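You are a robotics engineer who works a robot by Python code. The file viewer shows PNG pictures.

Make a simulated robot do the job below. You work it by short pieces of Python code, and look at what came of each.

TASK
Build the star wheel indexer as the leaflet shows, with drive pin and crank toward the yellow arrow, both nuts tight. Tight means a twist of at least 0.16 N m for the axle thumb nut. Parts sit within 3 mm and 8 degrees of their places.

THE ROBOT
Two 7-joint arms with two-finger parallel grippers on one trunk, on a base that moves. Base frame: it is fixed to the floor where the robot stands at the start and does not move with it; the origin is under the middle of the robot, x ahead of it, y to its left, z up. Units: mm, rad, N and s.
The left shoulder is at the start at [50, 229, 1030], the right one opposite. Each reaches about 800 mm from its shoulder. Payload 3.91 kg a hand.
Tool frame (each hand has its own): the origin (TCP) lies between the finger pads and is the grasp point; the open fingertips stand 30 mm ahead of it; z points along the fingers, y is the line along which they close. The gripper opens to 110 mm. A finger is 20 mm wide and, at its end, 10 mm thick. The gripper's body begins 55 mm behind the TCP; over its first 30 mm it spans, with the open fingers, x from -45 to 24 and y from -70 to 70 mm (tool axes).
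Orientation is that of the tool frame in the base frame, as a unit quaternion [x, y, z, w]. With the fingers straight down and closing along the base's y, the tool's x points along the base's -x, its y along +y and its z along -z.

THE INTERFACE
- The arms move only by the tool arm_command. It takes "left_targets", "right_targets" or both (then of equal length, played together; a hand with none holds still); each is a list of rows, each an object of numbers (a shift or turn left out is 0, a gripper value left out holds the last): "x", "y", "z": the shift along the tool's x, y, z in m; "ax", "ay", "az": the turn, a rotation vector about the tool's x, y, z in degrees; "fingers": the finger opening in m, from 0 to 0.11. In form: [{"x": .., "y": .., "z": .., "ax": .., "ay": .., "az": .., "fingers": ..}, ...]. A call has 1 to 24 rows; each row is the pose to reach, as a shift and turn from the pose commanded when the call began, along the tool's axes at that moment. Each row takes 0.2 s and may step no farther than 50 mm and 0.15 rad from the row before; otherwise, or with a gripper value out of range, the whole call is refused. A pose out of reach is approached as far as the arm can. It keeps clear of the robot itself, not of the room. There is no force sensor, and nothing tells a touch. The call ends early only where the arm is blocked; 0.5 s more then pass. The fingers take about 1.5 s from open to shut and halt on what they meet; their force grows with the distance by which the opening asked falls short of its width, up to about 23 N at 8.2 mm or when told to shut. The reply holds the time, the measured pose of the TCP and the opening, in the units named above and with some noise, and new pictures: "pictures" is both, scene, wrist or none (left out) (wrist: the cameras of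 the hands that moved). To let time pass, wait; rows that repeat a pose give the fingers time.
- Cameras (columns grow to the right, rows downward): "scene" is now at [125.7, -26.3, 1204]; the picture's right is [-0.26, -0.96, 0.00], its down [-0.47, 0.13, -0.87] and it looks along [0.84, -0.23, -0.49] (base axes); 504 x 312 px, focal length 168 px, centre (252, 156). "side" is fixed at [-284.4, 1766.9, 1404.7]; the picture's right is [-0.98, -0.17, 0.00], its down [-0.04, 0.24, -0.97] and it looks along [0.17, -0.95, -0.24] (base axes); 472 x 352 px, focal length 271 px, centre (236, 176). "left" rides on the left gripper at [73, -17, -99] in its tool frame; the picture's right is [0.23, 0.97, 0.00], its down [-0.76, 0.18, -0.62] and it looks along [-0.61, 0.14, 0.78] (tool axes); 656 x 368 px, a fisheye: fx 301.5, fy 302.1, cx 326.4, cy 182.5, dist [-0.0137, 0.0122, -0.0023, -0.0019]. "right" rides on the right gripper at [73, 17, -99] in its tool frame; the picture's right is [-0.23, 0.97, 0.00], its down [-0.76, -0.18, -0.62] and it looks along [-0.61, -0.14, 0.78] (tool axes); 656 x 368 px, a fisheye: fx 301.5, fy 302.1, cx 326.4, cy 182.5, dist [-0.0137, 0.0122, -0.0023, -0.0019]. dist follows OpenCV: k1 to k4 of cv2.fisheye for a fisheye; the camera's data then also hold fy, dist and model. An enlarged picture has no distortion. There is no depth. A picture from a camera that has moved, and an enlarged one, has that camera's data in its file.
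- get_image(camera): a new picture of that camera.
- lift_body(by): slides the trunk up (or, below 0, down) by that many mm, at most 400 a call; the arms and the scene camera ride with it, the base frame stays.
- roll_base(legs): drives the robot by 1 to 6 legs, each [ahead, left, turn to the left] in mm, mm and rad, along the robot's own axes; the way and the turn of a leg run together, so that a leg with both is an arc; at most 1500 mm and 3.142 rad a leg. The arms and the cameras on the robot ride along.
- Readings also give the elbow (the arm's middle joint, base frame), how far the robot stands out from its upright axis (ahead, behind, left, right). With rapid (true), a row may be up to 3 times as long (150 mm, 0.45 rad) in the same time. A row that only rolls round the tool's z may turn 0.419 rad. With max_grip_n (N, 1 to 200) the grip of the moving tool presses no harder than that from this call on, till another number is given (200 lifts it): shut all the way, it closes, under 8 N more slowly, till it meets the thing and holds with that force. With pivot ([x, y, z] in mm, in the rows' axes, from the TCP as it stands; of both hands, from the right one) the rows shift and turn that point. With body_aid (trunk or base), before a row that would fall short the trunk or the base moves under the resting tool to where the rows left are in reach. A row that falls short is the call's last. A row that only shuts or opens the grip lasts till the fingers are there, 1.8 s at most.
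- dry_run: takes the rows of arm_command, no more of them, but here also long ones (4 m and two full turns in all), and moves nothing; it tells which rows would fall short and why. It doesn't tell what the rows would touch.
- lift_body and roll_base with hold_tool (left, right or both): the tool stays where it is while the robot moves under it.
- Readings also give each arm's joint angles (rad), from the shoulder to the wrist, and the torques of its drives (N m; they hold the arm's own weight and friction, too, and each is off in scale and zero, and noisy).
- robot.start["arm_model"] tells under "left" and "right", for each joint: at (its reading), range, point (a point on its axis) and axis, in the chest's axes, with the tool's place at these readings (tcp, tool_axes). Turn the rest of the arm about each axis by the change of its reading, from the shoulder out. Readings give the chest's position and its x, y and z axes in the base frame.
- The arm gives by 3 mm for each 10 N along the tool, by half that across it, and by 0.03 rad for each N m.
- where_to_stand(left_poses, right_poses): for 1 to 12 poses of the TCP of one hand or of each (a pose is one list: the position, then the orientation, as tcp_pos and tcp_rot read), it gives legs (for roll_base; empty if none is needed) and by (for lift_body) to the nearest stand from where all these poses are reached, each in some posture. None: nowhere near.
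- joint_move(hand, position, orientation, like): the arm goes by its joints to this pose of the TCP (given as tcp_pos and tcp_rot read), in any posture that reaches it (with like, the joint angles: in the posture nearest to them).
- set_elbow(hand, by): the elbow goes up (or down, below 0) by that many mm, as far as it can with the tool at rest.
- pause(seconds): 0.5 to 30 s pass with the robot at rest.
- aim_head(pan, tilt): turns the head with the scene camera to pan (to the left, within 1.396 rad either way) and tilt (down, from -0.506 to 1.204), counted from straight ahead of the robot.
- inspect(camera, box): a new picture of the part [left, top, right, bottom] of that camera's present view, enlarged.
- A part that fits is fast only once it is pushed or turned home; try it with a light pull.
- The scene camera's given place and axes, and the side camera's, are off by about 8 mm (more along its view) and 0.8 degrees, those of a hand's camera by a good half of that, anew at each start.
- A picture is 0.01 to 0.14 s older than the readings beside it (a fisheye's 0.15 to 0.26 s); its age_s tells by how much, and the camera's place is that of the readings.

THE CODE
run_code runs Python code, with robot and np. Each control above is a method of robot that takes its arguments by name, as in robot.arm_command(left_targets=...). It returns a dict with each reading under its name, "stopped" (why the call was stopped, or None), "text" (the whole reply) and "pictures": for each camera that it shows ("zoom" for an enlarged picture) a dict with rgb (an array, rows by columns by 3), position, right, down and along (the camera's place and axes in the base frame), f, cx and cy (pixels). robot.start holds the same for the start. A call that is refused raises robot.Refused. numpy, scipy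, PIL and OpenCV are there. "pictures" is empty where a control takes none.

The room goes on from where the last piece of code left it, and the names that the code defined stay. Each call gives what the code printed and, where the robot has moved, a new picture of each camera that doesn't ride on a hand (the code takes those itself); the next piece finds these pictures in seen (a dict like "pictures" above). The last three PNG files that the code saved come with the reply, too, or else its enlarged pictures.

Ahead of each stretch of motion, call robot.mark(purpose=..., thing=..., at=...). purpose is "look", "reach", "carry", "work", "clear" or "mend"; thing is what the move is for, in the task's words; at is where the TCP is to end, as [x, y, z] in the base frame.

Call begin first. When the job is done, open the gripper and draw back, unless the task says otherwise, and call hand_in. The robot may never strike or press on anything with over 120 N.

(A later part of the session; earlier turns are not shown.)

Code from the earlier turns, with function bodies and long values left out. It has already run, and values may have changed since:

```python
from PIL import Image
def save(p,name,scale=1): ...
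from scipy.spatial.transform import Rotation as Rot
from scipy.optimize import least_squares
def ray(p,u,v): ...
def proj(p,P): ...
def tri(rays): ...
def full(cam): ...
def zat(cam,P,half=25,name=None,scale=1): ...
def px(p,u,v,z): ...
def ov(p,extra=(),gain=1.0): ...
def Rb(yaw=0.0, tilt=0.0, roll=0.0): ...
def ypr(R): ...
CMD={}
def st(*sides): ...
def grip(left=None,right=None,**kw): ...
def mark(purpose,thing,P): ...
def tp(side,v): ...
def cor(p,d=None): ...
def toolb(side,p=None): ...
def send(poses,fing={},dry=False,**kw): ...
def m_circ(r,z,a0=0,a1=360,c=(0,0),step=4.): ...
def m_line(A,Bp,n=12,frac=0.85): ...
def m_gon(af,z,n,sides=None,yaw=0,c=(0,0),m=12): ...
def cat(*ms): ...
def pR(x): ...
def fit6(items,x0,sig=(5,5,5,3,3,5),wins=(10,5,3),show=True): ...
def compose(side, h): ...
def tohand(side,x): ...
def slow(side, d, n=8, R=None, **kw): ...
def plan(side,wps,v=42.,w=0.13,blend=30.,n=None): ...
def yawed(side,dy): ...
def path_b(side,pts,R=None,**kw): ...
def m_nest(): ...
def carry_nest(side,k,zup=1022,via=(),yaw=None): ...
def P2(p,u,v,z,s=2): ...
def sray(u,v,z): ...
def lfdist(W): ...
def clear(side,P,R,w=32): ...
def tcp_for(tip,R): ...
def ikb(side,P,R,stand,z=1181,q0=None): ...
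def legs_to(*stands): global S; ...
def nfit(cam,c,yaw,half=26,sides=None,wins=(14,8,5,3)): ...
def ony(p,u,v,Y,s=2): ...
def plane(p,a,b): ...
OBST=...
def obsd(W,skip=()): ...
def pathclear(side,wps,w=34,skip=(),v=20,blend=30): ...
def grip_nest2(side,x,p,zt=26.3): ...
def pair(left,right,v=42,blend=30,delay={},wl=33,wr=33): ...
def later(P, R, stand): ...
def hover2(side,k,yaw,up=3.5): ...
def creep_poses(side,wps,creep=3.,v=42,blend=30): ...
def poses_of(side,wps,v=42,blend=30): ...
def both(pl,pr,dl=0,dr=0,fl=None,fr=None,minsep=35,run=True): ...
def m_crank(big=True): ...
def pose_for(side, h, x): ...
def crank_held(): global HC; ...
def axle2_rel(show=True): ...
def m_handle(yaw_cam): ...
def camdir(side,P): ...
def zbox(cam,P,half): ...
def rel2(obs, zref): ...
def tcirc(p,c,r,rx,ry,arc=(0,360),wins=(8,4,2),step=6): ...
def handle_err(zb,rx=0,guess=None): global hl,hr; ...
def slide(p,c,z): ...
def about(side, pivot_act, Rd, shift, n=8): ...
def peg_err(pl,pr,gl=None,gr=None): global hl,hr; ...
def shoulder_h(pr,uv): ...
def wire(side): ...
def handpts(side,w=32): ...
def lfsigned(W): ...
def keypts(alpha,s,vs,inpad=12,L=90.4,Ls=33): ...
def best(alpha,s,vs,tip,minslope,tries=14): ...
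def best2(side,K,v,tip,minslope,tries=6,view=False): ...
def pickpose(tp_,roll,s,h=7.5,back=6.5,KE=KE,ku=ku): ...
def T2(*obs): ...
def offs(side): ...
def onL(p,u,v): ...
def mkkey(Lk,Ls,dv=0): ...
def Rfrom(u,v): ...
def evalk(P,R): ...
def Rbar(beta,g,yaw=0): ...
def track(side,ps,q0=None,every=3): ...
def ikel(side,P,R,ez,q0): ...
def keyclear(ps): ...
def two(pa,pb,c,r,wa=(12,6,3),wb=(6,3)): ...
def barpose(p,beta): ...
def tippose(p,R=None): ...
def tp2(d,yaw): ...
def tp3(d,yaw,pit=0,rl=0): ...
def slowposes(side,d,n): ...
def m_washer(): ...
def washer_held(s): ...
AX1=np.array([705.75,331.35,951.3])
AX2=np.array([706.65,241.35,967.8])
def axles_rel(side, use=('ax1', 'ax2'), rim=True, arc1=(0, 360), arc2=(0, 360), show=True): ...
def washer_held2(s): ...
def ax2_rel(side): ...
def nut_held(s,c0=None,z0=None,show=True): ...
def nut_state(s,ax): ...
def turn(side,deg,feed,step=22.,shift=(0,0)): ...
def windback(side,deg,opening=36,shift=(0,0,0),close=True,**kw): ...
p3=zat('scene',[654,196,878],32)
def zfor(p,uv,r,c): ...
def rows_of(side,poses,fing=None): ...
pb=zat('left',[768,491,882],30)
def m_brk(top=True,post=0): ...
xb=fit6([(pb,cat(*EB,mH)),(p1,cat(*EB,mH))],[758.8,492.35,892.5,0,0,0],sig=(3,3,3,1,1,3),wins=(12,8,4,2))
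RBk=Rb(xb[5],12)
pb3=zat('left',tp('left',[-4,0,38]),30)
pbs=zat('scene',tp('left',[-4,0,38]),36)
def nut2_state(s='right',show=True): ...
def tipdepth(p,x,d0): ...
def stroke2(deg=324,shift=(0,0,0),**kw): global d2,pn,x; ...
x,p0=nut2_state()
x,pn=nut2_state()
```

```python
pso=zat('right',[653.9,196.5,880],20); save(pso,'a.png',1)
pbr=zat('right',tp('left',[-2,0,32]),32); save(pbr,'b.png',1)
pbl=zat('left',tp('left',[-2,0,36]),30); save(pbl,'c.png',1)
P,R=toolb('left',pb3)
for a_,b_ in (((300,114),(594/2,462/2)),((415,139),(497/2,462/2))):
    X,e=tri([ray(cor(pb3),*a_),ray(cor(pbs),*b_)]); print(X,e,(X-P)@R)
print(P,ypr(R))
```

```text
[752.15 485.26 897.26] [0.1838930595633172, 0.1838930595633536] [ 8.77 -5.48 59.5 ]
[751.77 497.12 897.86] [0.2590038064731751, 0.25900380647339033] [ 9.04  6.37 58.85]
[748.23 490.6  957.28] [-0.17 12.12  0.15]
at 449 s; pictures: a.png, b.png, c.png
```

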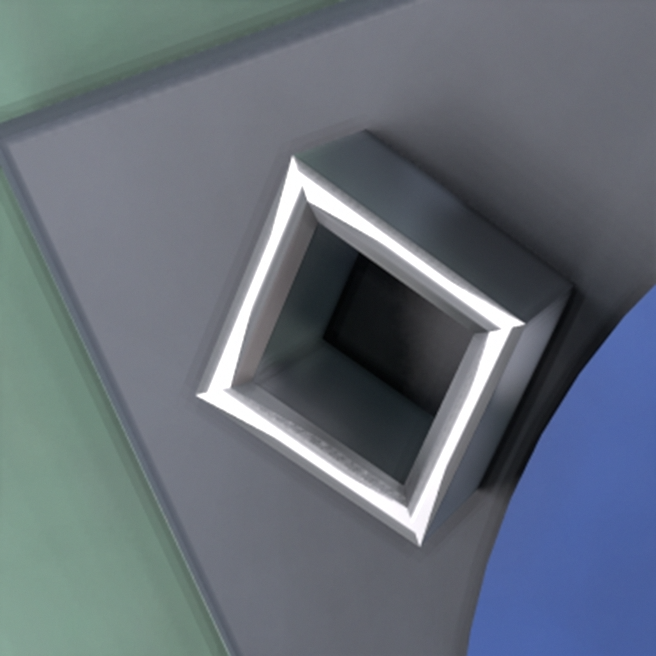

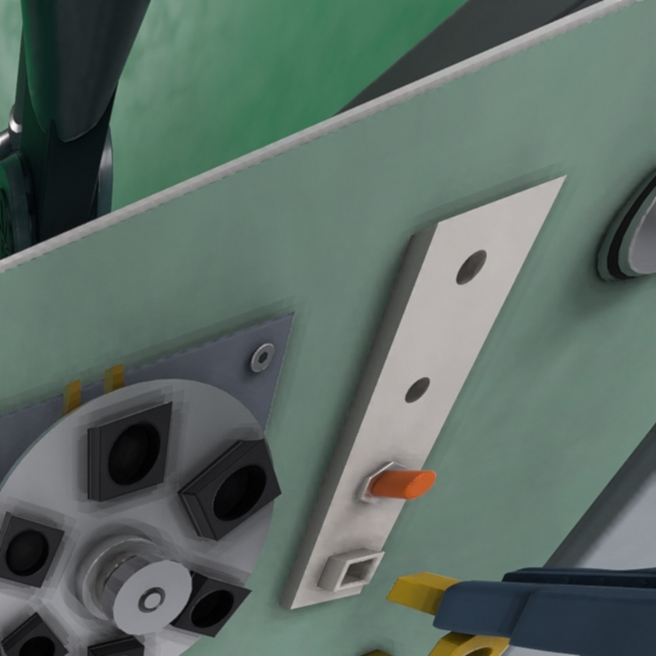

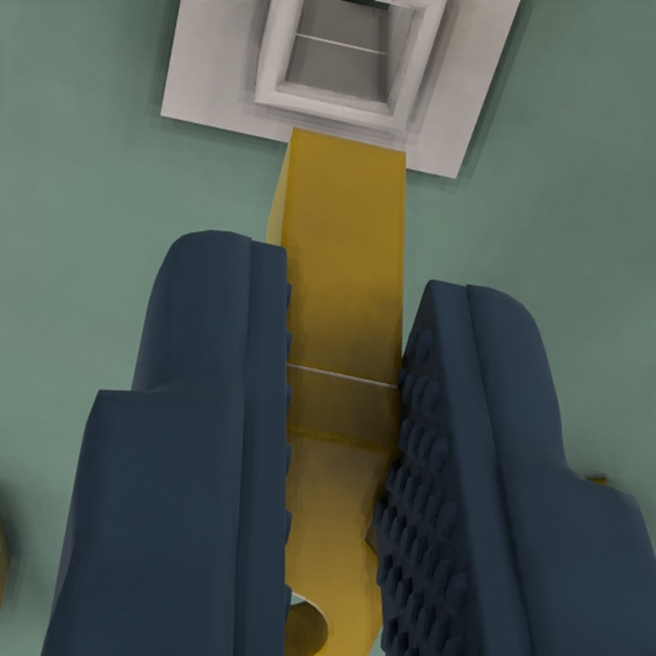

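```python
for uv in ((293,154),(525,323),(421,547),(195,396)): print(px(pso,*uv,883))
print('mouth',[px(pso,*uv,883) for uv in ((302,191),(492,327),(411,514),(228,388))])
print('bore',[px(pso,*uv,881.5) for uv in ((316,220),(475,337),(404,487),(251,381))])
print('floor',px(pso,325,340,862.3),'base',px(pso,365,130,862.3),px(pso,572,287,862.3))
pss=zat('scene',[653.9,196.5,880],20); save(pss,'b.png',2)
mS=m_gon(19,0,4)
xs=fit6([(pso,mS),(p3,mS)],[653.9,196.5,883,0,0,40.4],sig=(3,3,3,.05,.05,3),wins=(12,6,3,2))
LB=42.
mB=cat(m_line([-6,-6,-LB],[-6,6,-LB]),m_line([-6,6,-LB],[-6,6,-22]),m_line([-6,-6,-LB],[-6,-6,-26]),m_line([6,-6,-LB],[-6,-6,-LB],frac=0.6),m_line([-6,-4,-8],[-6,4,-8]),m_line([-6,-4,0],[-6,4,0]),m_circ(6.35,0,20,150,c=(21.5,0),step=8))
P,R=toolb('left',pbl); h0=(np.array([-6.06,0.2,18.78]),RBk.T@Rot.from_euler('z',0.05,degrees=True).as_matrix())
```

```text
[640.86 199.45 883.  ]
[655.3  211.12 883.  ]
[667.14 196.75 883.  ]
[652.71 184.86 883.  ]
mouth [array([643.08, 199.  , 883.  ]), array([654.85, 208.63, 883.  ]), array([664.76, 197.06, 883.  ]), array([652.93, 187.55, 883.  ])]
bore [array([645.01, 198.69, 881.5 ]), array([655.19, 206.73, 881.5 ]), array([663.02, 196.93, 881.5 ]), array([653.08, 188.95, 881.5 ])]
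floor [653.17 189.73 862.3 ] base [640.94 199.6  862.3 ] [655.4  210.99 862.3 ]
pose [653.9  196.81 883.01  -0.    -0.    39.3 ] ['0.53/0.73', '0.72/0.88']
at 449 s; pictures: b.png
```

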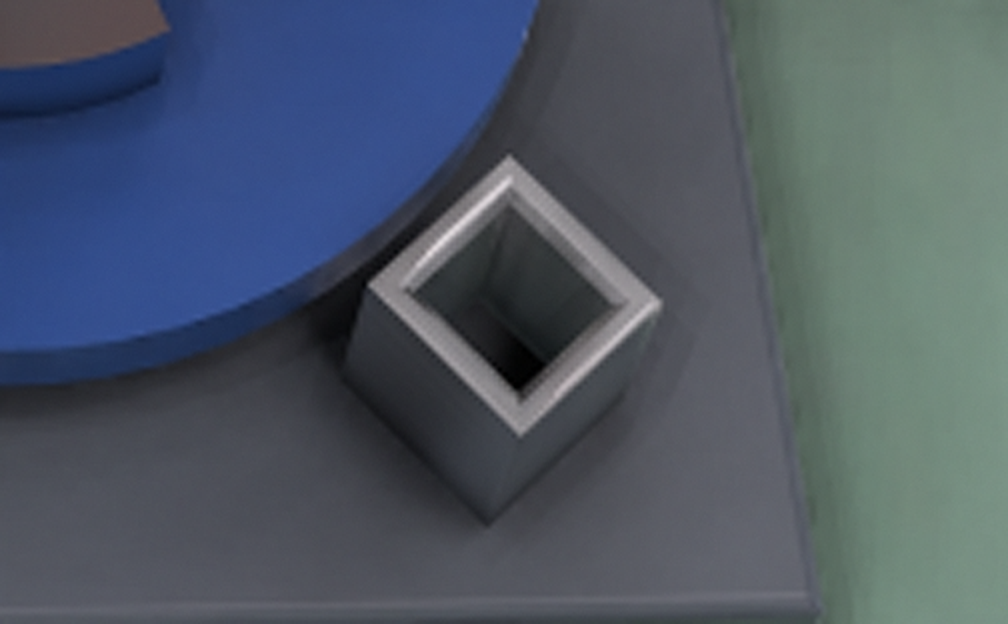

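```python
x0=compose('left',h0); pbl['ov']=[]
pbs2=zat('scene',tp('left',[2,0,46]),22); 
mB2=cat(m_line([-6,-6,-LB],[-6,6,-LB]),m_line([-6,6,-LB],[-6,6,-20]),m_line([-6,-6,-LB],[-6,-6,-32]),m_line([6,-6,-LB],[-6,-6,-LB]))
mB=cat(mB,m_line([33.5,3,0],[33.5,10,0],n=6)) if False else mB
xb3=fit6([(pbl,mB)],x0,sig=(1.5,1.5,1.5,1,2,1),wins=(14,8,4,2)); print(x0)
HB=tohand('left',xb3); print(HB[0],Rot.from_matrix(h0[1].T@HB[1]).as_rotvec(degrees=True))
Image.fromarray(ov(pbl)).save('a.png'); Image.fromarray(ov(pbs2,[mB2[0]@pR(xb3).T+xb3[:3]])).resize((1008,624)).save('b.png')
```

```text
pose [757.27 490.24 942.14   0.73   2.01   0.28] ['0.15/0.93']
[758.12 490.93 940.14   0.15  -0.12  -0.13]
[-5.65 -0.49 16.64] [0.58 2.13 0.4 ]
at 449 s; pictures: a.png, b.png
```

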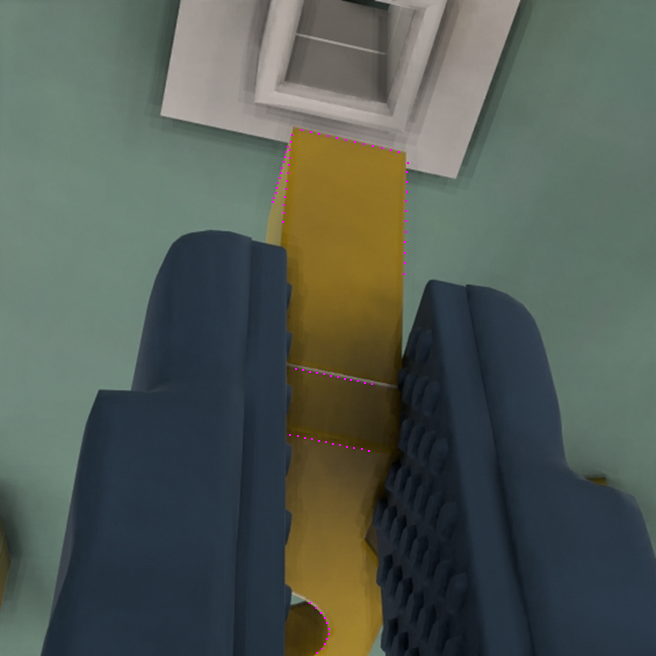

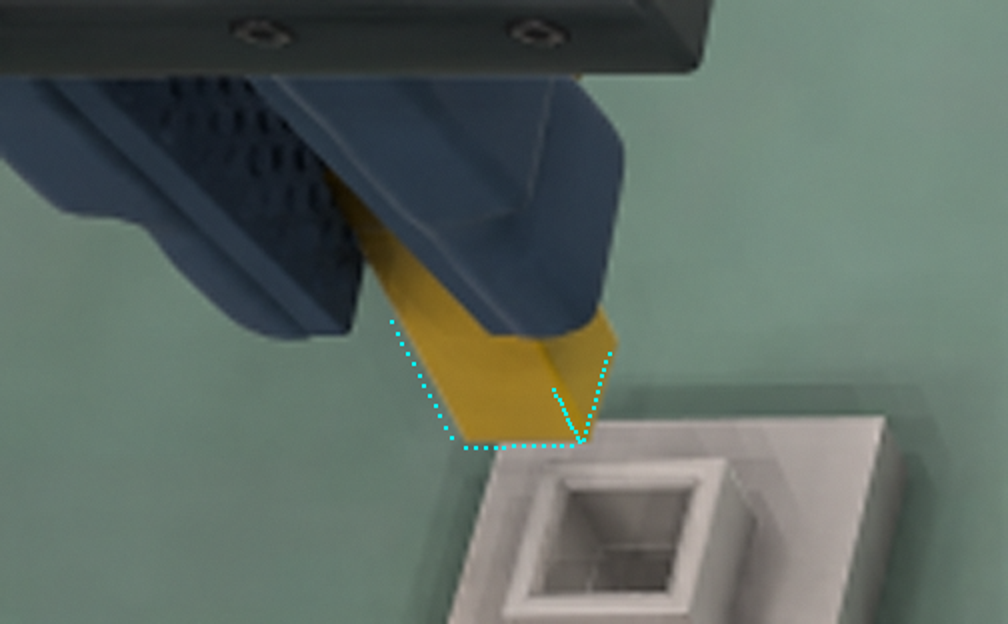

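```python
mTop=cat(m_line([-6,-4,-8],[-6,4,-8]),m_line([-6,-4,0],[-6,4,0]),m_circ(6.35,0,20,150,c=(21.5,0),step=8),m_line([-6,6,-LB+3],[-6,6,-22]),m_line([-6,-6,-LB+3],[-6,-6,-26]))
pbl['ov']=[]; xb3=fit6([(pbl,mTop)],x0,sig=(.5,1,.3,.3,.7,.3),wins=(10,6,3,2)); 
for L_ in (41,42,43,44):
    W=np.array([[-6,-6,-L_],[-6,6,-L_]])@pR(xb3).T+xb3[:3]; print(L_,proj(cor(pbl),W).ravel())
print('seen 293,127  405,152')
Image.fromarray(ov(pbl)).resize((1312,1312)).save('a.png')
# the same check on the picture before closing
pp=pb; W=np.array([[-6,-6,-8],[-6,6,-8],[-6,-6,0],[-6,6,0]])@pR(xb).T+xb[:3]; print(proj(cor(pb),W)*2,'seen (613,438),(878,487),(607,548),(882,602)')
```

```text
pose [757.29 490.39 941.56   0.75   0.1   -0.14] ['0.08/0.77']
41 [291.14 139.97 405.42 166.42]
42 [291.72 134.26 405.53 160.66]
43 [292.29 128.6  405.64 154.94]
44 [292.86 122.98 405.75 149.27]
seen 293,127  405,152
[[612.83 440.4 ]
 [877.49 492.64]
 [604.16 550.68]
 [877.86 603.76]] seen (613,438),(878,487),(607,548),(882,602)
at 449 s; pictures: a.png
```

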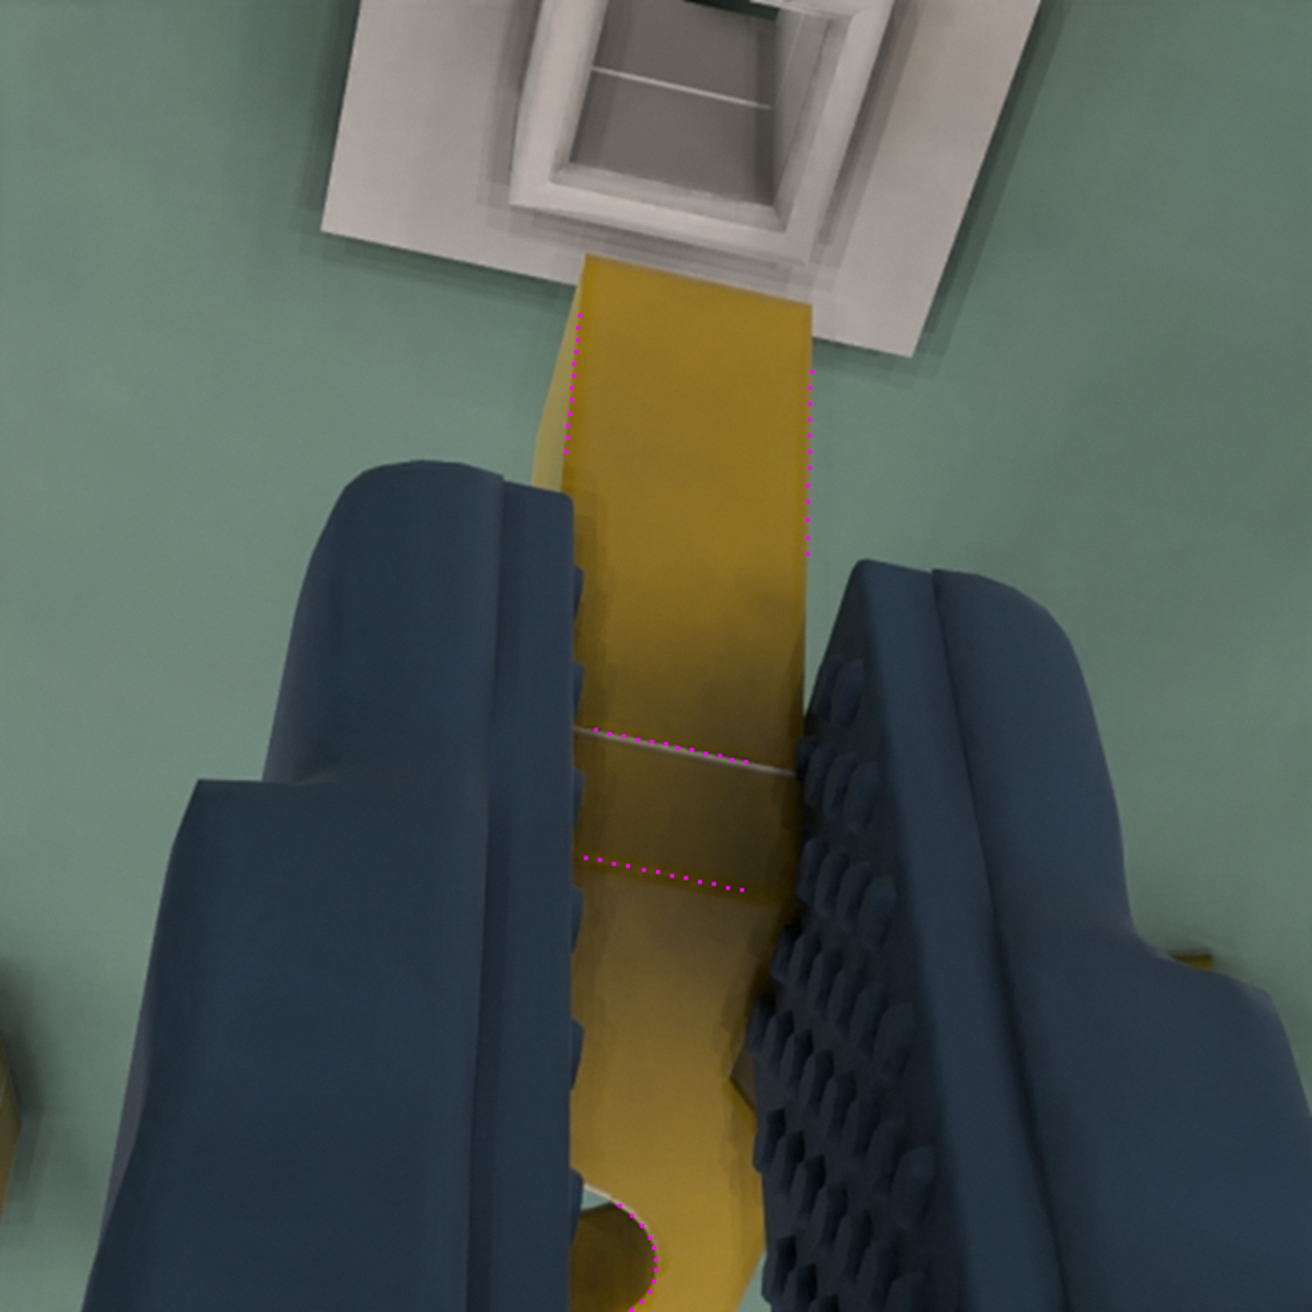

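```python
LB=43.2; xh=xb3.copy(); xh[3]=0.3; HB=tohand('left',xh); print(OBST)
XS=np.array([653.95,197.0,883,0,0,39.6])
Th,Rh=pose_for('left',HB,XS+[0,0,LB+6,0,0,0]); print(Th,ypr(Rh))
Pl=CMD['left'][0]; Pr=CMD['right'][0]
wl=[([738,455,1022],Rb(5,12)),([668,270,1024],Rb(32,12)),(Th+[0,0,48],Rh),(Th,Rh)]
wr=[(Pr+[0,0,34],Rb(0)),([765,130,1025],Rb(28)),([795,70,1000],Rb(45))]
pl=poses_of('left',wl); pr=poses_of('right',wr); pathclear('left',wl,12); pathclear('right',wr,36)
Bp=np.array([(x,y,z) for x in(-6,6) for y in(-6,6) for z in(-LB,-25,-8)]+[(x,y,-8) for x in (12,22,33.5) for y in(-11,0,11)])
def partclear(ps,h,Bp):
    out=[]
    for P,R in ps:
        W=P+(h[0]+Bp@h[1].T)@R.T; d=[]
        for nm,c,r,z in (('dial',AX1,68,927),('nut1',AX1,15,952),('nut2',AX2,16,969),('handle',(706,200),12,973),('crank',(706,220),14,942)):
            dr=np.linalg.norm(W[:,:2]-np.array(c[:2]),axis=1)-r; dz=W[:,2]-z; d.append((np.hypot(np.maximum(dr,0),np.maximum(dz,0)).min().round(1),nm))
        out.append(min(d))
    return min(out)
print(partclear(plan('left',wl,10,0.05,30,plan('left',wl,10,0.05,30)),HB,Bp))
both(pl,pr,dl=2,run=False)
```

```text
{'gbody': (705, -435, 42, 906), 'gplate': (707, -432, 105, 876), 'blue': (750, -591, 42, 882), 'spring': (810, -455, 22, 880), 'block': (908, -658, 52, 867), 'gjaw': (830, -378, 20, 882), 'strip': (828, -215, 22, 885), 'strip2': (828, -280, 22, 885), 'strip3': (828, -150, 22, 885), 'cap': (762, -95, 12, 868), 'bjaw': (730, -735, 22, 895), 'posts': (790, -900, 70, 945), 'feeder': (960, -900, 110, 1060), 'handle': (706, 200, 10, 974), 'ax2': (706.5, 241.3, 16, 969), 'disc': (706.5, 241.3, 56, 895), 'sock': (654, 196.5, 14, 884), 'cone': (711, 132, 13, 876), 'dial': (705.6, 331.3, 69, 927), 'ax1': (705.7, 331.3, 18, 952), 'nut2': (np.float64(812.6223868927157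), np.float64(-33.771530524859294), 15, 867), 'jaw': (879, -32, 17, 877)}
[646.72 191.52 947.85] [39.64 12.22 -0.16]
leaflet 139.5 wall 294.2 obst (19.4, 'ax2') lowest 916.3
leaflet 99.6 wall 221.0 obst (4.4, 'ax2') lowest 965.6
(np.float64(7.7), 'crank')
rows 16 hand-hand 75
at 449 s; pictures: scene, side
```

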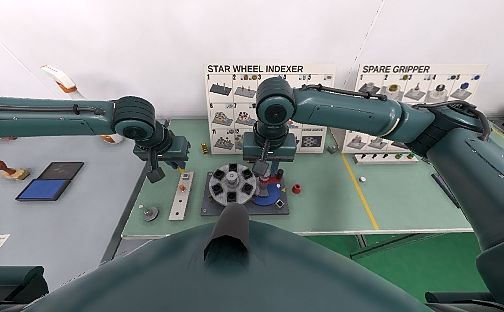

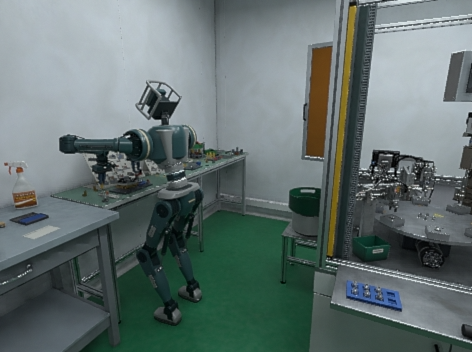

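```python
wr=[(Pr+[0,0,44],Rb(-1)),([765,130,1030],Rb(28)),([795,70,1000],Rb(45))]
wl=[([738,455,1022],Rb(5,12)),([664,266,1026],Rb(32,12)),(Th+[0,0,56],Rh),(Th,Rh)]
pl=poses_of('left',wl,v=38); pr=poses_of('right',wr,v=38); pathclear('right',wr,36); both(pl,pr,dl=2,run=False)
mark('clear','thumb nut on the crank axle',wr[-1][0]); grip(right=35.5)
mark('carry','yellow bracket',Th); both(pl,pr,dl=2); st()
pL=zat('left',XS[:3]+[0,0,12],28); pR_=zat('right',XS[:3]+[0,0,12],28); save(pL,'a.png',1); save(pR_,'b.png',1); pS=zat('scene',XS[:3]+[0,0,10],30,'c.png',2)
```

```text
leaflet 99.6 wall 221.0 obst (4.4, 'ax2') lowest 965.4
rows 17 hand-hand 75
rows 17 hand-hand 75
left [646.18 190.42 948.35] [39.49 12.09 -0.12] cmd-act [ 0.54  1.09 -0.5 ] w 11.4 q [1.677, -0.194, -1.84, 1.749, 1.518, -1.452, 2.648] tq [9.74, 2.22, 5.64, -0.4, -0.12, -0.16, 0.18]
right [ 795.15   70.04 1000.87] [44.88 -0.    0.32] cmd-act [-0.15 -0.04 -0.87] w 35.6 q [1.381, 0.859, -1.34, 1.838, 1.477, -1.684, 0.159] tq [11.12, 0.83, 7.27, 0.58, -0.04, -0.12, -0.07]
at 453 s; pictures: scene, side, a.png, b.png, c.png
```

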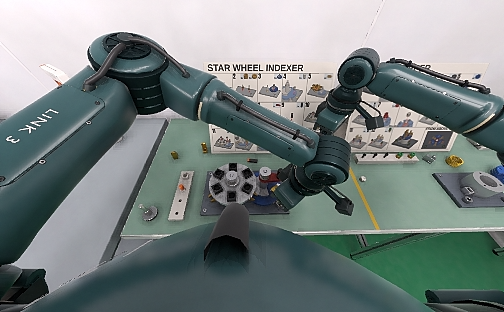

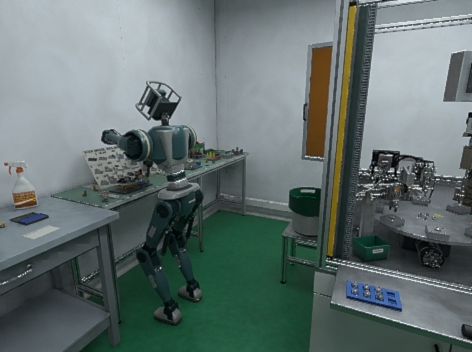

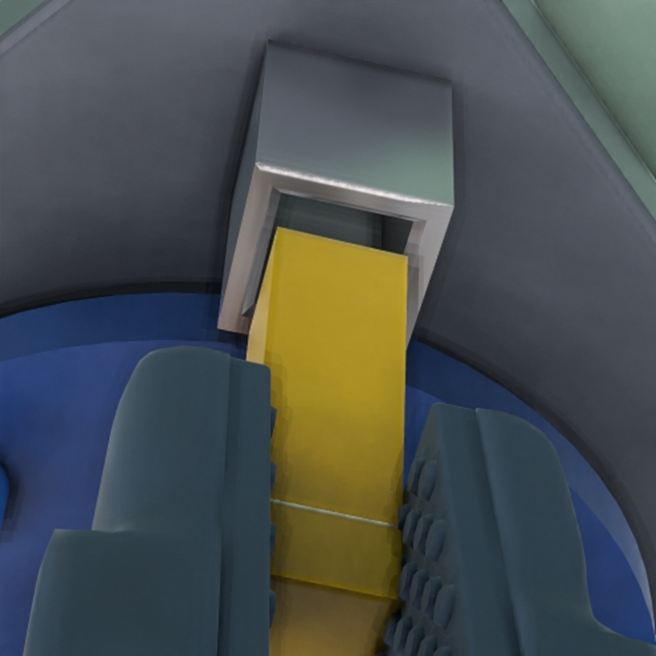

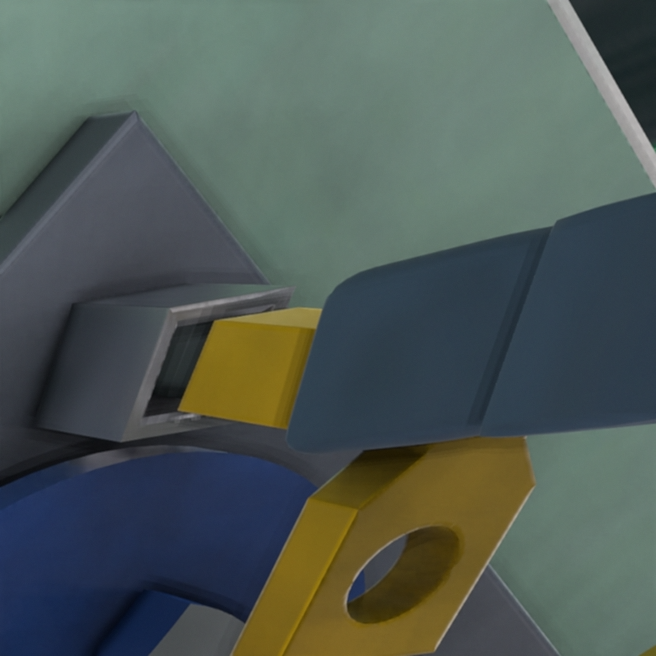

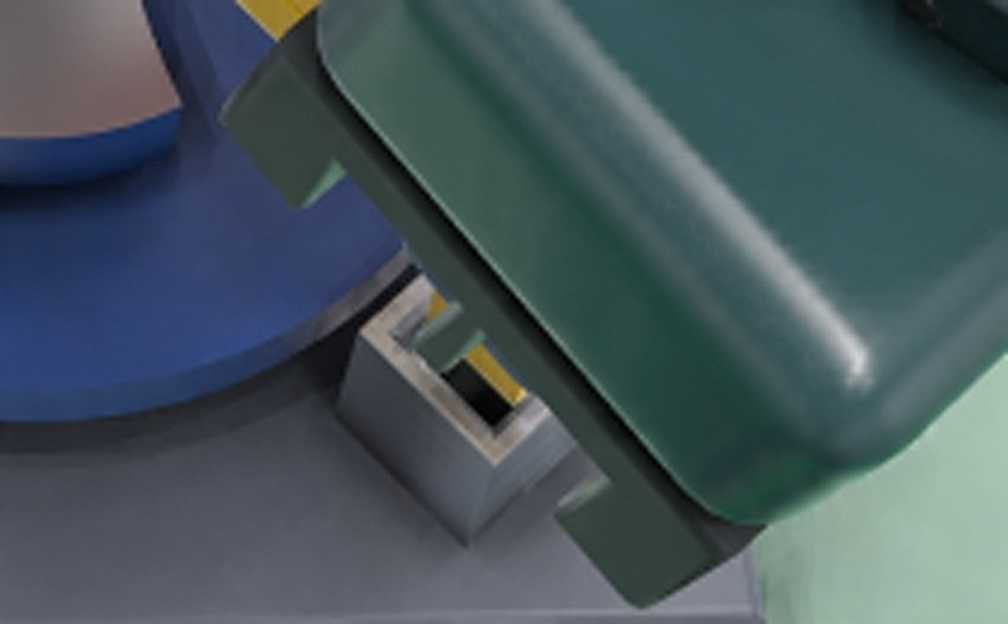

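```python
h=9.3
SL=[((-h,-h,0),(257,163)),((-h,h,0),(454,207)),((h,-h,0),(218,328)),((-h,-h,-20.7),(267,40)),((-h,h,-20.7),(452,84))]
SR=[((-h,-h,0),(170,307)),((h,-h,0),(121,441)),((-h,h,0),(293,287)),((-h,-h,-20.7),(73,304)),((h,-h,-20.7),(36,428))]
BL=[((-6,-6,'L'),(277,227)),((-6,6,'L'),(407,255))]
BR=[((-6,-6,'L'),(215,320)),((6,-6,'L'),(179,410)),((11.7,-11,0),(358,510)),((11.7,-11,-8),(309,497)),((11.7,11,0),(534,485)),((33.5,11,0),(436,652))]
def joint(views,x0,sigR=3):
    qs=[cor(v[0]) for v in views]
    def f(z):
        x=z[:6]; L_=z[6]; sy=z[7]; r=[(L_-43)/1.0,(sy-XS[5])/1.0]; Rs=Rot.from_euler('z',sy,degrees=True).as_matrix()
        for i,(q,(p,Sp,Bq)) in enumerate(zip(qs,views)):
            o=z[8+3*i:11+3*i]; r+=list(o/1.5)
            for m,uv in Sp: r+=list(proj(q,XS[:3]+o+Rs@np.array(m))[0]-uv)
            for m,uv in Bq: m=np.array([m[0],m[1],-L_ if m[2]=='L' else m[2]],float); r+=list(proj(q,x[:3]+o+pR(x)@m)[0]-uv)
        return np.r_[r,(x[3:]-x0[3:])/sigR]
    s=least_squares(f,np.r_[x0,43,XS[5],np.zeros(3*len(views))]); z=s.x; bot=z[:3]+pR(z[:6])@[0,0,-z[6]]
    print('bracket',z[:6],'L %.2f sock yaw %.2f'%(z[6],z[7]),'offs',z[8:],'rms %.2f'%np.sqrt(np.mean(s.fun**2))); print('bottom - socket',bot-XS[:3]); return z,bot
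z,bot=joint([(pL,SL,BL),(pR_,SR,BR)],compose('left',HB)); print(compose('left',HB))
```

```text
bracket [654.32 196.1  932.53  -0.86   1.47  39.72] L 42.91 sock yaw 40.20 offs [-0.72 -0.08  0.78  0.02 -0.38  0.09] rms 1.27
bottom - socket [-0.73 -1.54  6.64]
[653.39 195.87 932.68  -0.05   0.12  39.45]
at 453 s; pictures: none, as the robot has not moved
```

```python
Rd=Rot.from_rotvec([0.8,-1.4,0.3],degrees=True).as_matrix()
P,R=toolb('left'); piv=P+R@(HB[0]+HB[1]@[0,0,-43])
about('left',piv,Rd,[0.6,1.3,-4.5],6); st('left')
pL=zat('left',XS[:3]+[0,0,10],24); pR_=zat('right',XS[:3]+[0,0,12],28); save(pL,'a.png',1); save(pR_,'b.png',1)
```

```text
left [645.64 190.45 944.21] [39.99 13.8  -0.38] cmd-act [ 0.28  1.51 -1.13] w 11.4 q [1.679, -0.211, -1.855, 1.745, 1.504, -1.463, 2.674] tq [10.02, 1.81, 5.28, -1.33, -0.03, -0.34, 0.25]
at 455 s; pictures: scene, side, a.png, b.png
```

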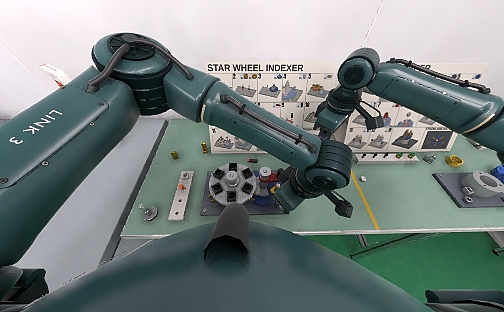

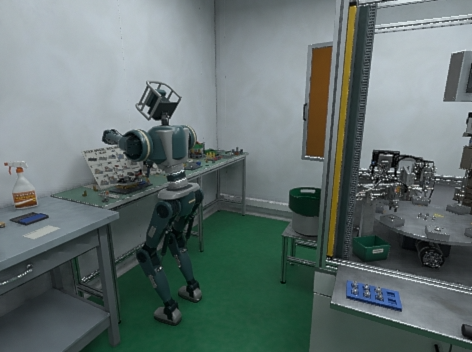

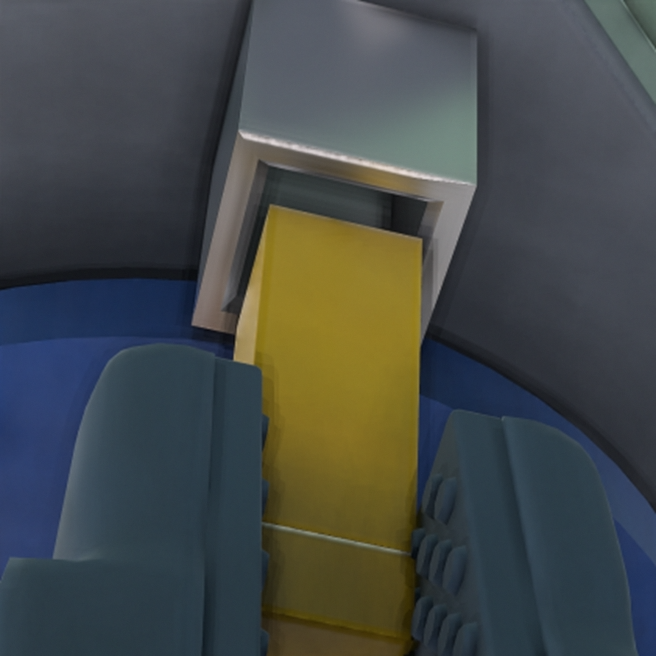

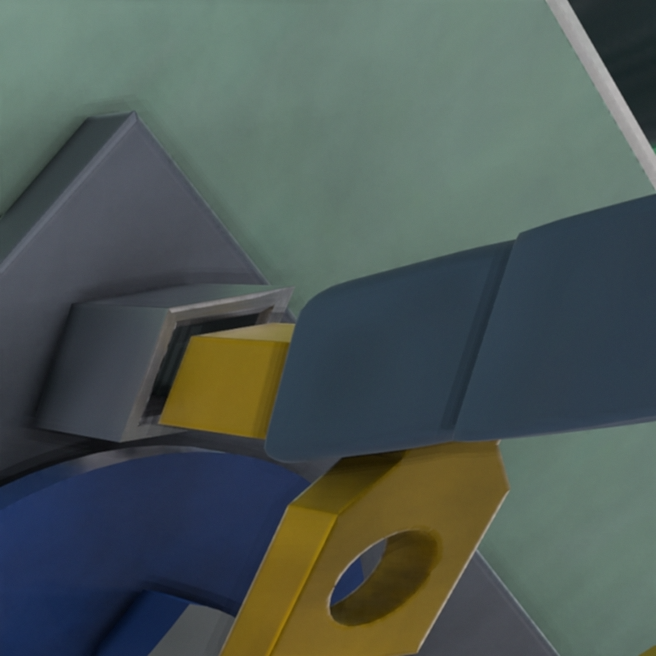

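```python
SL=[((-h,-h,0),(239,131)),((-h,h,0),(476,185)),((h,-h,0),(192,326)),((-h,h,-20.7),(477,31))]
SR=[((-h,-h,0),(169,307)),((h,-h,0),(120,441)),((-h,h,0),(293,287)),((-h,-h,-20.7),(72,304)),((h,-h,-20.7),(35,428))]
BL=[((-6,-6,'L'),(271,205)),((-6,6,'L'),(422,238))]
BR=[((-6,-6,'L'),(192,336)),((6,-6,'L'),(159,424)),((11.7,-11,0),(336,516)),((11.7,-11,-8),(287,506)),((11.7,11,0),(509,490)),((33.5,11,0),(417,653))]
z,bot=joint([(pL,SL,BL),(pR_,SR,BR)],compose('left',HB))
```

```text
bracket [654.69 198.   928.18  -0.43   0.35  40.31] L 42.79 sock yaw 40.62 offs [-0.8  -0.87  0.49  0.29 -1.04  0.81] rms 1.08
bottom - socket [0.47 0.68 2.39]
at 455 s; pictures: none, as the robot has not moved
```

```python
mark('carry','yellow bracket',CMD['left'][0]+[-0.4,-0.6,-23])
path_b('left',[(-0.2,-0.3,-0.4),(-0.4,-0.6,-1.4),(-0.4,-0.6,-2.8),(-0.4,-0.6,-4.5),(-0.4,-0.6,-6.5),(-0.4,-0.6,-8.3),(-0.4,-0.6,-9)]); st('left')
pL=zat('left',XS[:3]+[0,0,8],24); pR_=zat('right',XS[:3]+[0,0,12],28); save(pL,'a.png',1); save(pR_,'b.png',1)
```

```text
left [645.04 191.41 935.25] [39.95 13.99 -0.53] cmd-act [ 0.48 -0.04 -1.17] w 11.4 q [1.662, -0.218, -1.873, 1.744, 1.485, -1.45, 2.683] tq [9.42, 1.54, 5.2, -0.25, 0.25, -0.27, 0.18]
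at 456 s; pictures: scene, side, a.png, b.png
```

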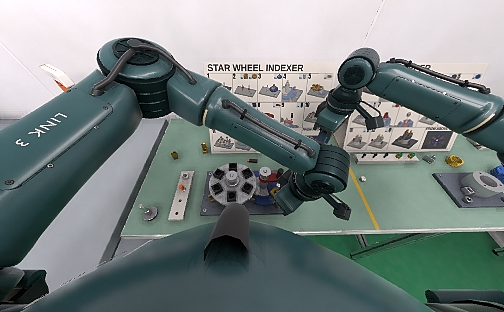

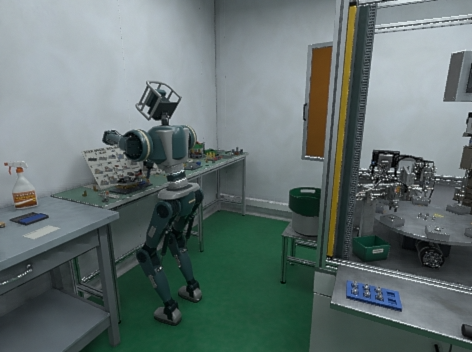

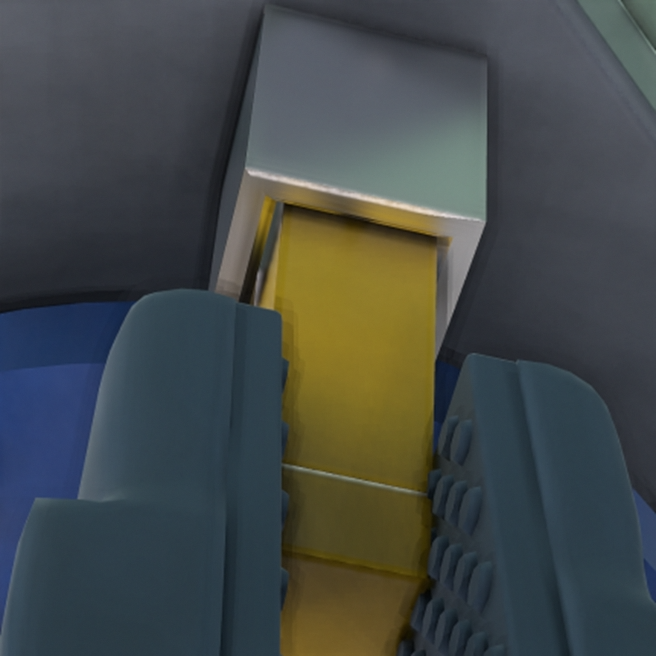

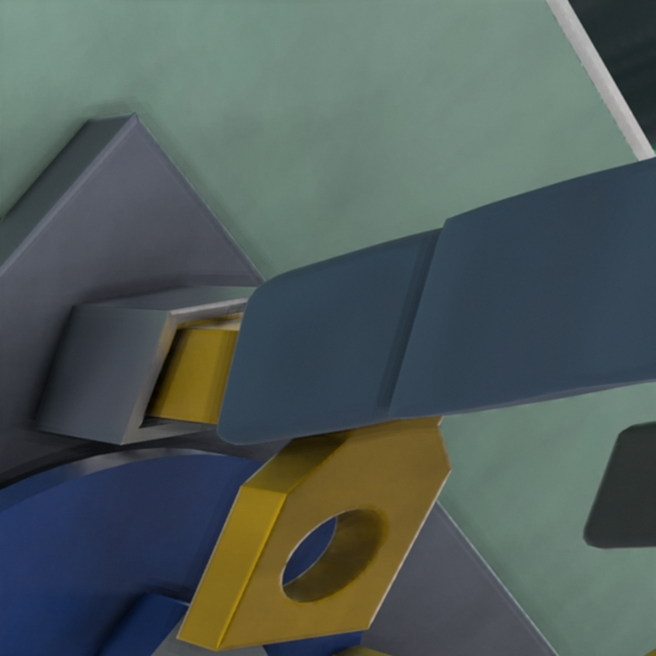

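```python
slow('left',[0,0,-14.5],9); st('left')
pL=zat('left',XS[:3]+[0,0,6],24); pR_=zat('right',XS[:3]+[0,0,12],28); save(pL,'a.png',1); save(pR_,'b.png',1)
```

```text
left [644.85 190.9  922.32] [39.93 13.84 -0.37] cmd-act [ 0.67  0.46 -2.74] w 11.4 q [1.637, -0.227, -1.901, 1.728, 1.463, -1.435, 2.684] tq [8.17, 0.84, 4.41, -0.77, 0.01, -0.03, 0.17]
at 458 s; pictures: scene, side, a.png, b.png
```

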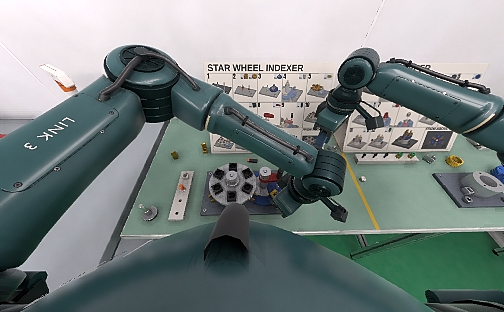

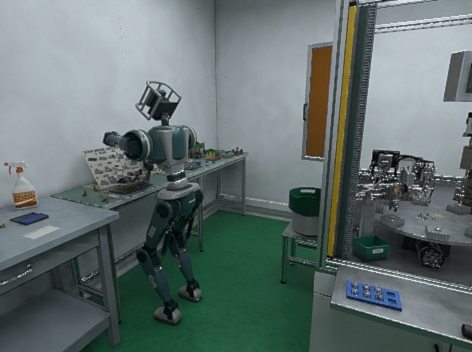

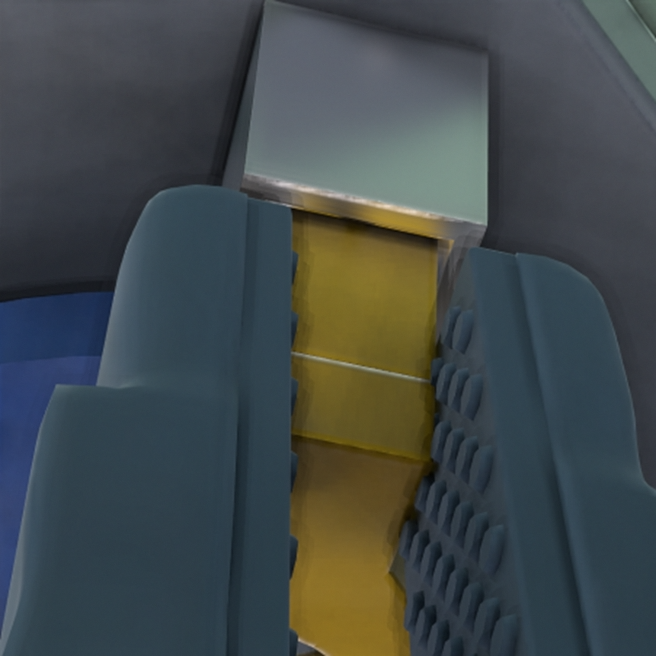

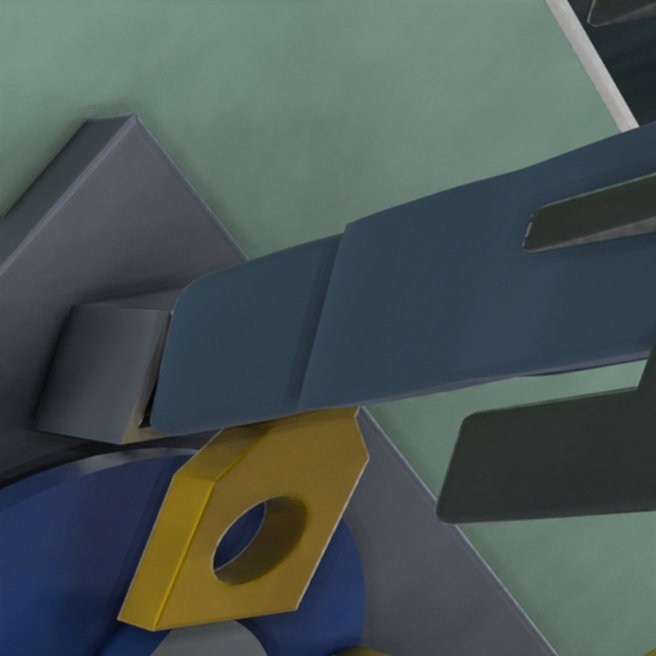

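```python
def brk_r(x0,show=True):
    p=zat('right',[668,208,902],22); m=cat(m_line([11.7,-11,0],[33.5,-11,0]),m_line([11.7,-11,-8],[33.5,-11,-8]),m_line([33.5,-11,0],[33.5,11,0]),m_line([11.7,11,0],[33.5,11,0]),m_line([33.5,-11,-8],[33.5,-11,0],n=6),m_circ(6.35,0,c=(21.5,0),step=10))
    x=fit6([(p,m)],x0,sig=(.15,.15,3,1,1,1),wins=(12,6,3,2),show=show); return x,p
xr0,p0=brk_r(np.r_[XS[0]+.3,XS[1]-1,907,0,0,40.3])
mark('work','yellow bracket',CMD['left'][0]+[0,0,-3.5])
slow('left',[0,0,-3.5],5); st('left')
xr1,p1_=brk_r(xr0); Image.fromarray(ov(p0)).save('a.png'); Image.fromarray(ov(p1_)).save('b.png')
```

```text
pose [653.94 196.01 907.43   0.02  -0.42  40.18] ['0.14/1.00']
left [644.55 190.76 921.93] [39.96 14.16 -0.47] cmd-act [ 0.97  0.6  -5.85] w 11.4 q [1.635, -0.229, -1.901, 1.726, 1.461, -1.436, 2.686] tq [7.12, 0.54, 2.87, -0.09, 0.19, 0.61, 0.18]
pose [653.87 196.   905.77   0.21  -0.62  40.16] ['0.18/1.00']
at 459 s; pictures: scene, side, a.png, b.png
```

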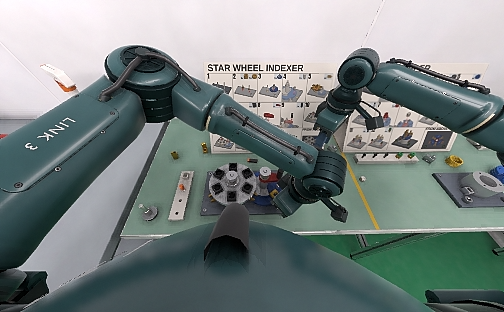

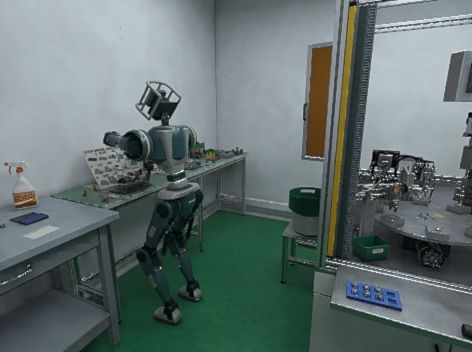

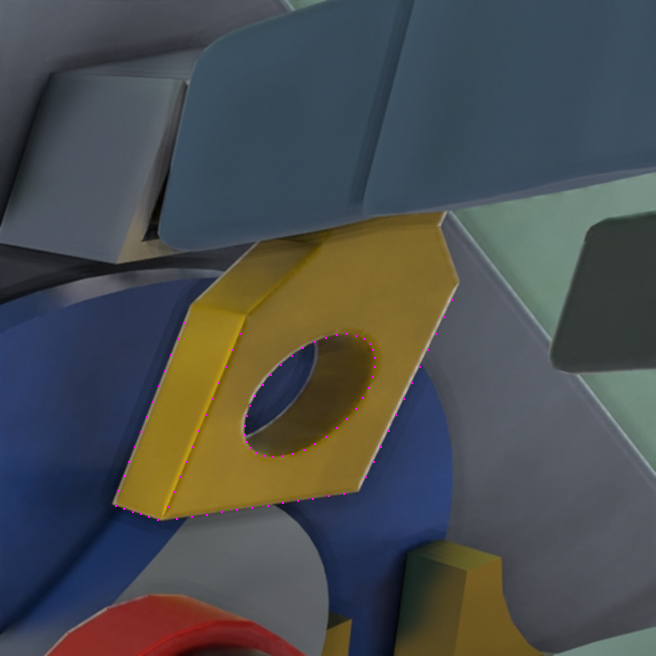

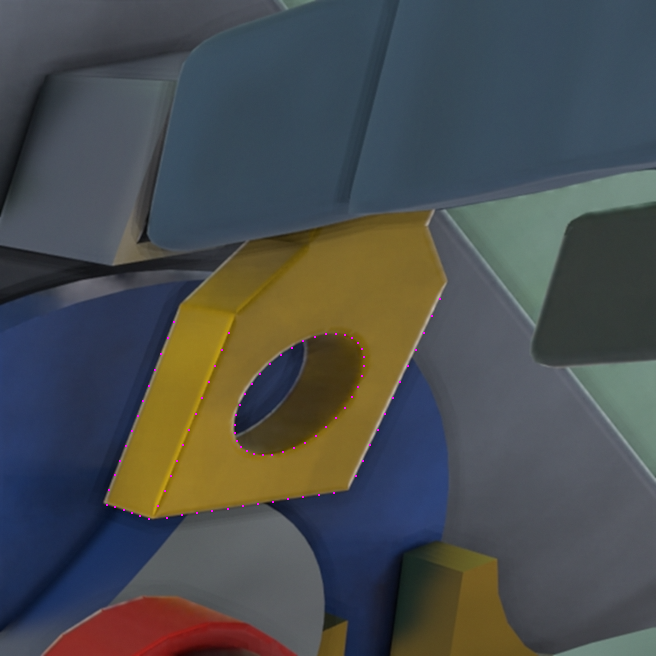

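```python
def sock_r(p):
    m=cat(m_line([-h,-h,-20.7],[h,-h,-20.7]),m_line([h,-h,-20.7],[h,-h,0]),m_line([-h,-h,-20.7],[-h,-h,-3]),m_line([-h+6,-h,0],[h,-h,0]))
    return fit6([(p,m)],np.r_[XS[0]+.1,XS[1]-1,883.5,0,0,40.3],sig=(.15,.15,3,.01,.01,.01),wins=(10,6,3,2),show=False)
print(xr0[2]-sock_r(p0)[2],xr1[2]-sock_r(p1_)[2])
slow('left',[0.2,0.2,-2.5],4); st('left')
xr2,p2_=brk_r(xr1); print(xr2[2]-sock_r(p2_)[2]); Image.fromarray(ov(p2_)).save('a.png')
```

```text
24.261895104985 22.054199400272864
left [644.14 190.86 921.83] [40.16 14.28 -0.66] cmd-act [ 1.57  0.7  -8.25] w 11.4 q [1.635, -0.23, -1.901, 1.724, 1.457, -1.438, 2.688] tq [5.42, 1.54, 0.68, -0.32, 0.37, 0.94, 0.19]
pose [654.38 196.92 905.62   0.33  -0.85  40.1 ] ['0.14/1.00']
21.614838566524213
at 460 s; pictures: scene, side, a.png
```

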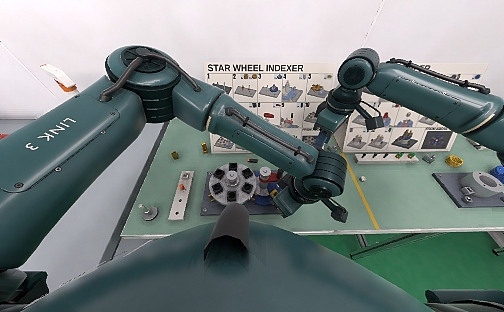

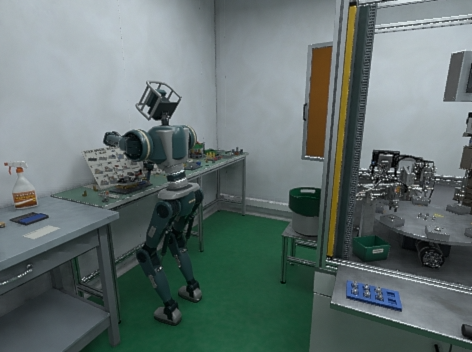

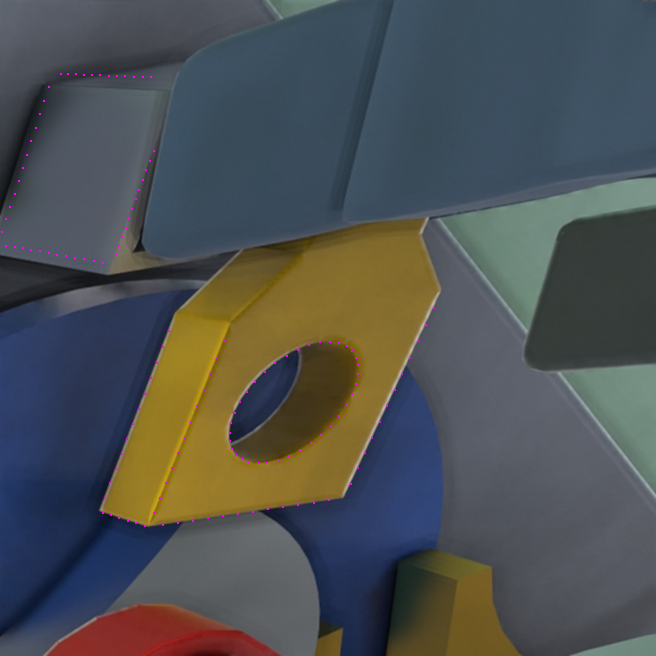

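```python
mark('work','yellow bracket',CMD['left'][0]+[-0.4,-0.2,9])
slow('left',[-0.5,-0.3,9.0],6); st('left')
xr3,p3_=brk_r(xr2); save(p3_,'a.png',1)
```

```text
left [645.99 190.37 924.01] [40.   13.89 -0.36] cmd-act [-0.77  0.89 -1.43] w 11.4 q [1.637, -0.223, -1.894, 1.73, 1.464, -1.44, 2.683] tq [9.82, 2.29, 5.75, -0.45, -0.04, -0.21, 0.14]
pose [654.87 196.93 907.34   0.16  -0.61  39.99] ['0.13/0.99']
at 462 s; pictures: scene, side, a.png
```

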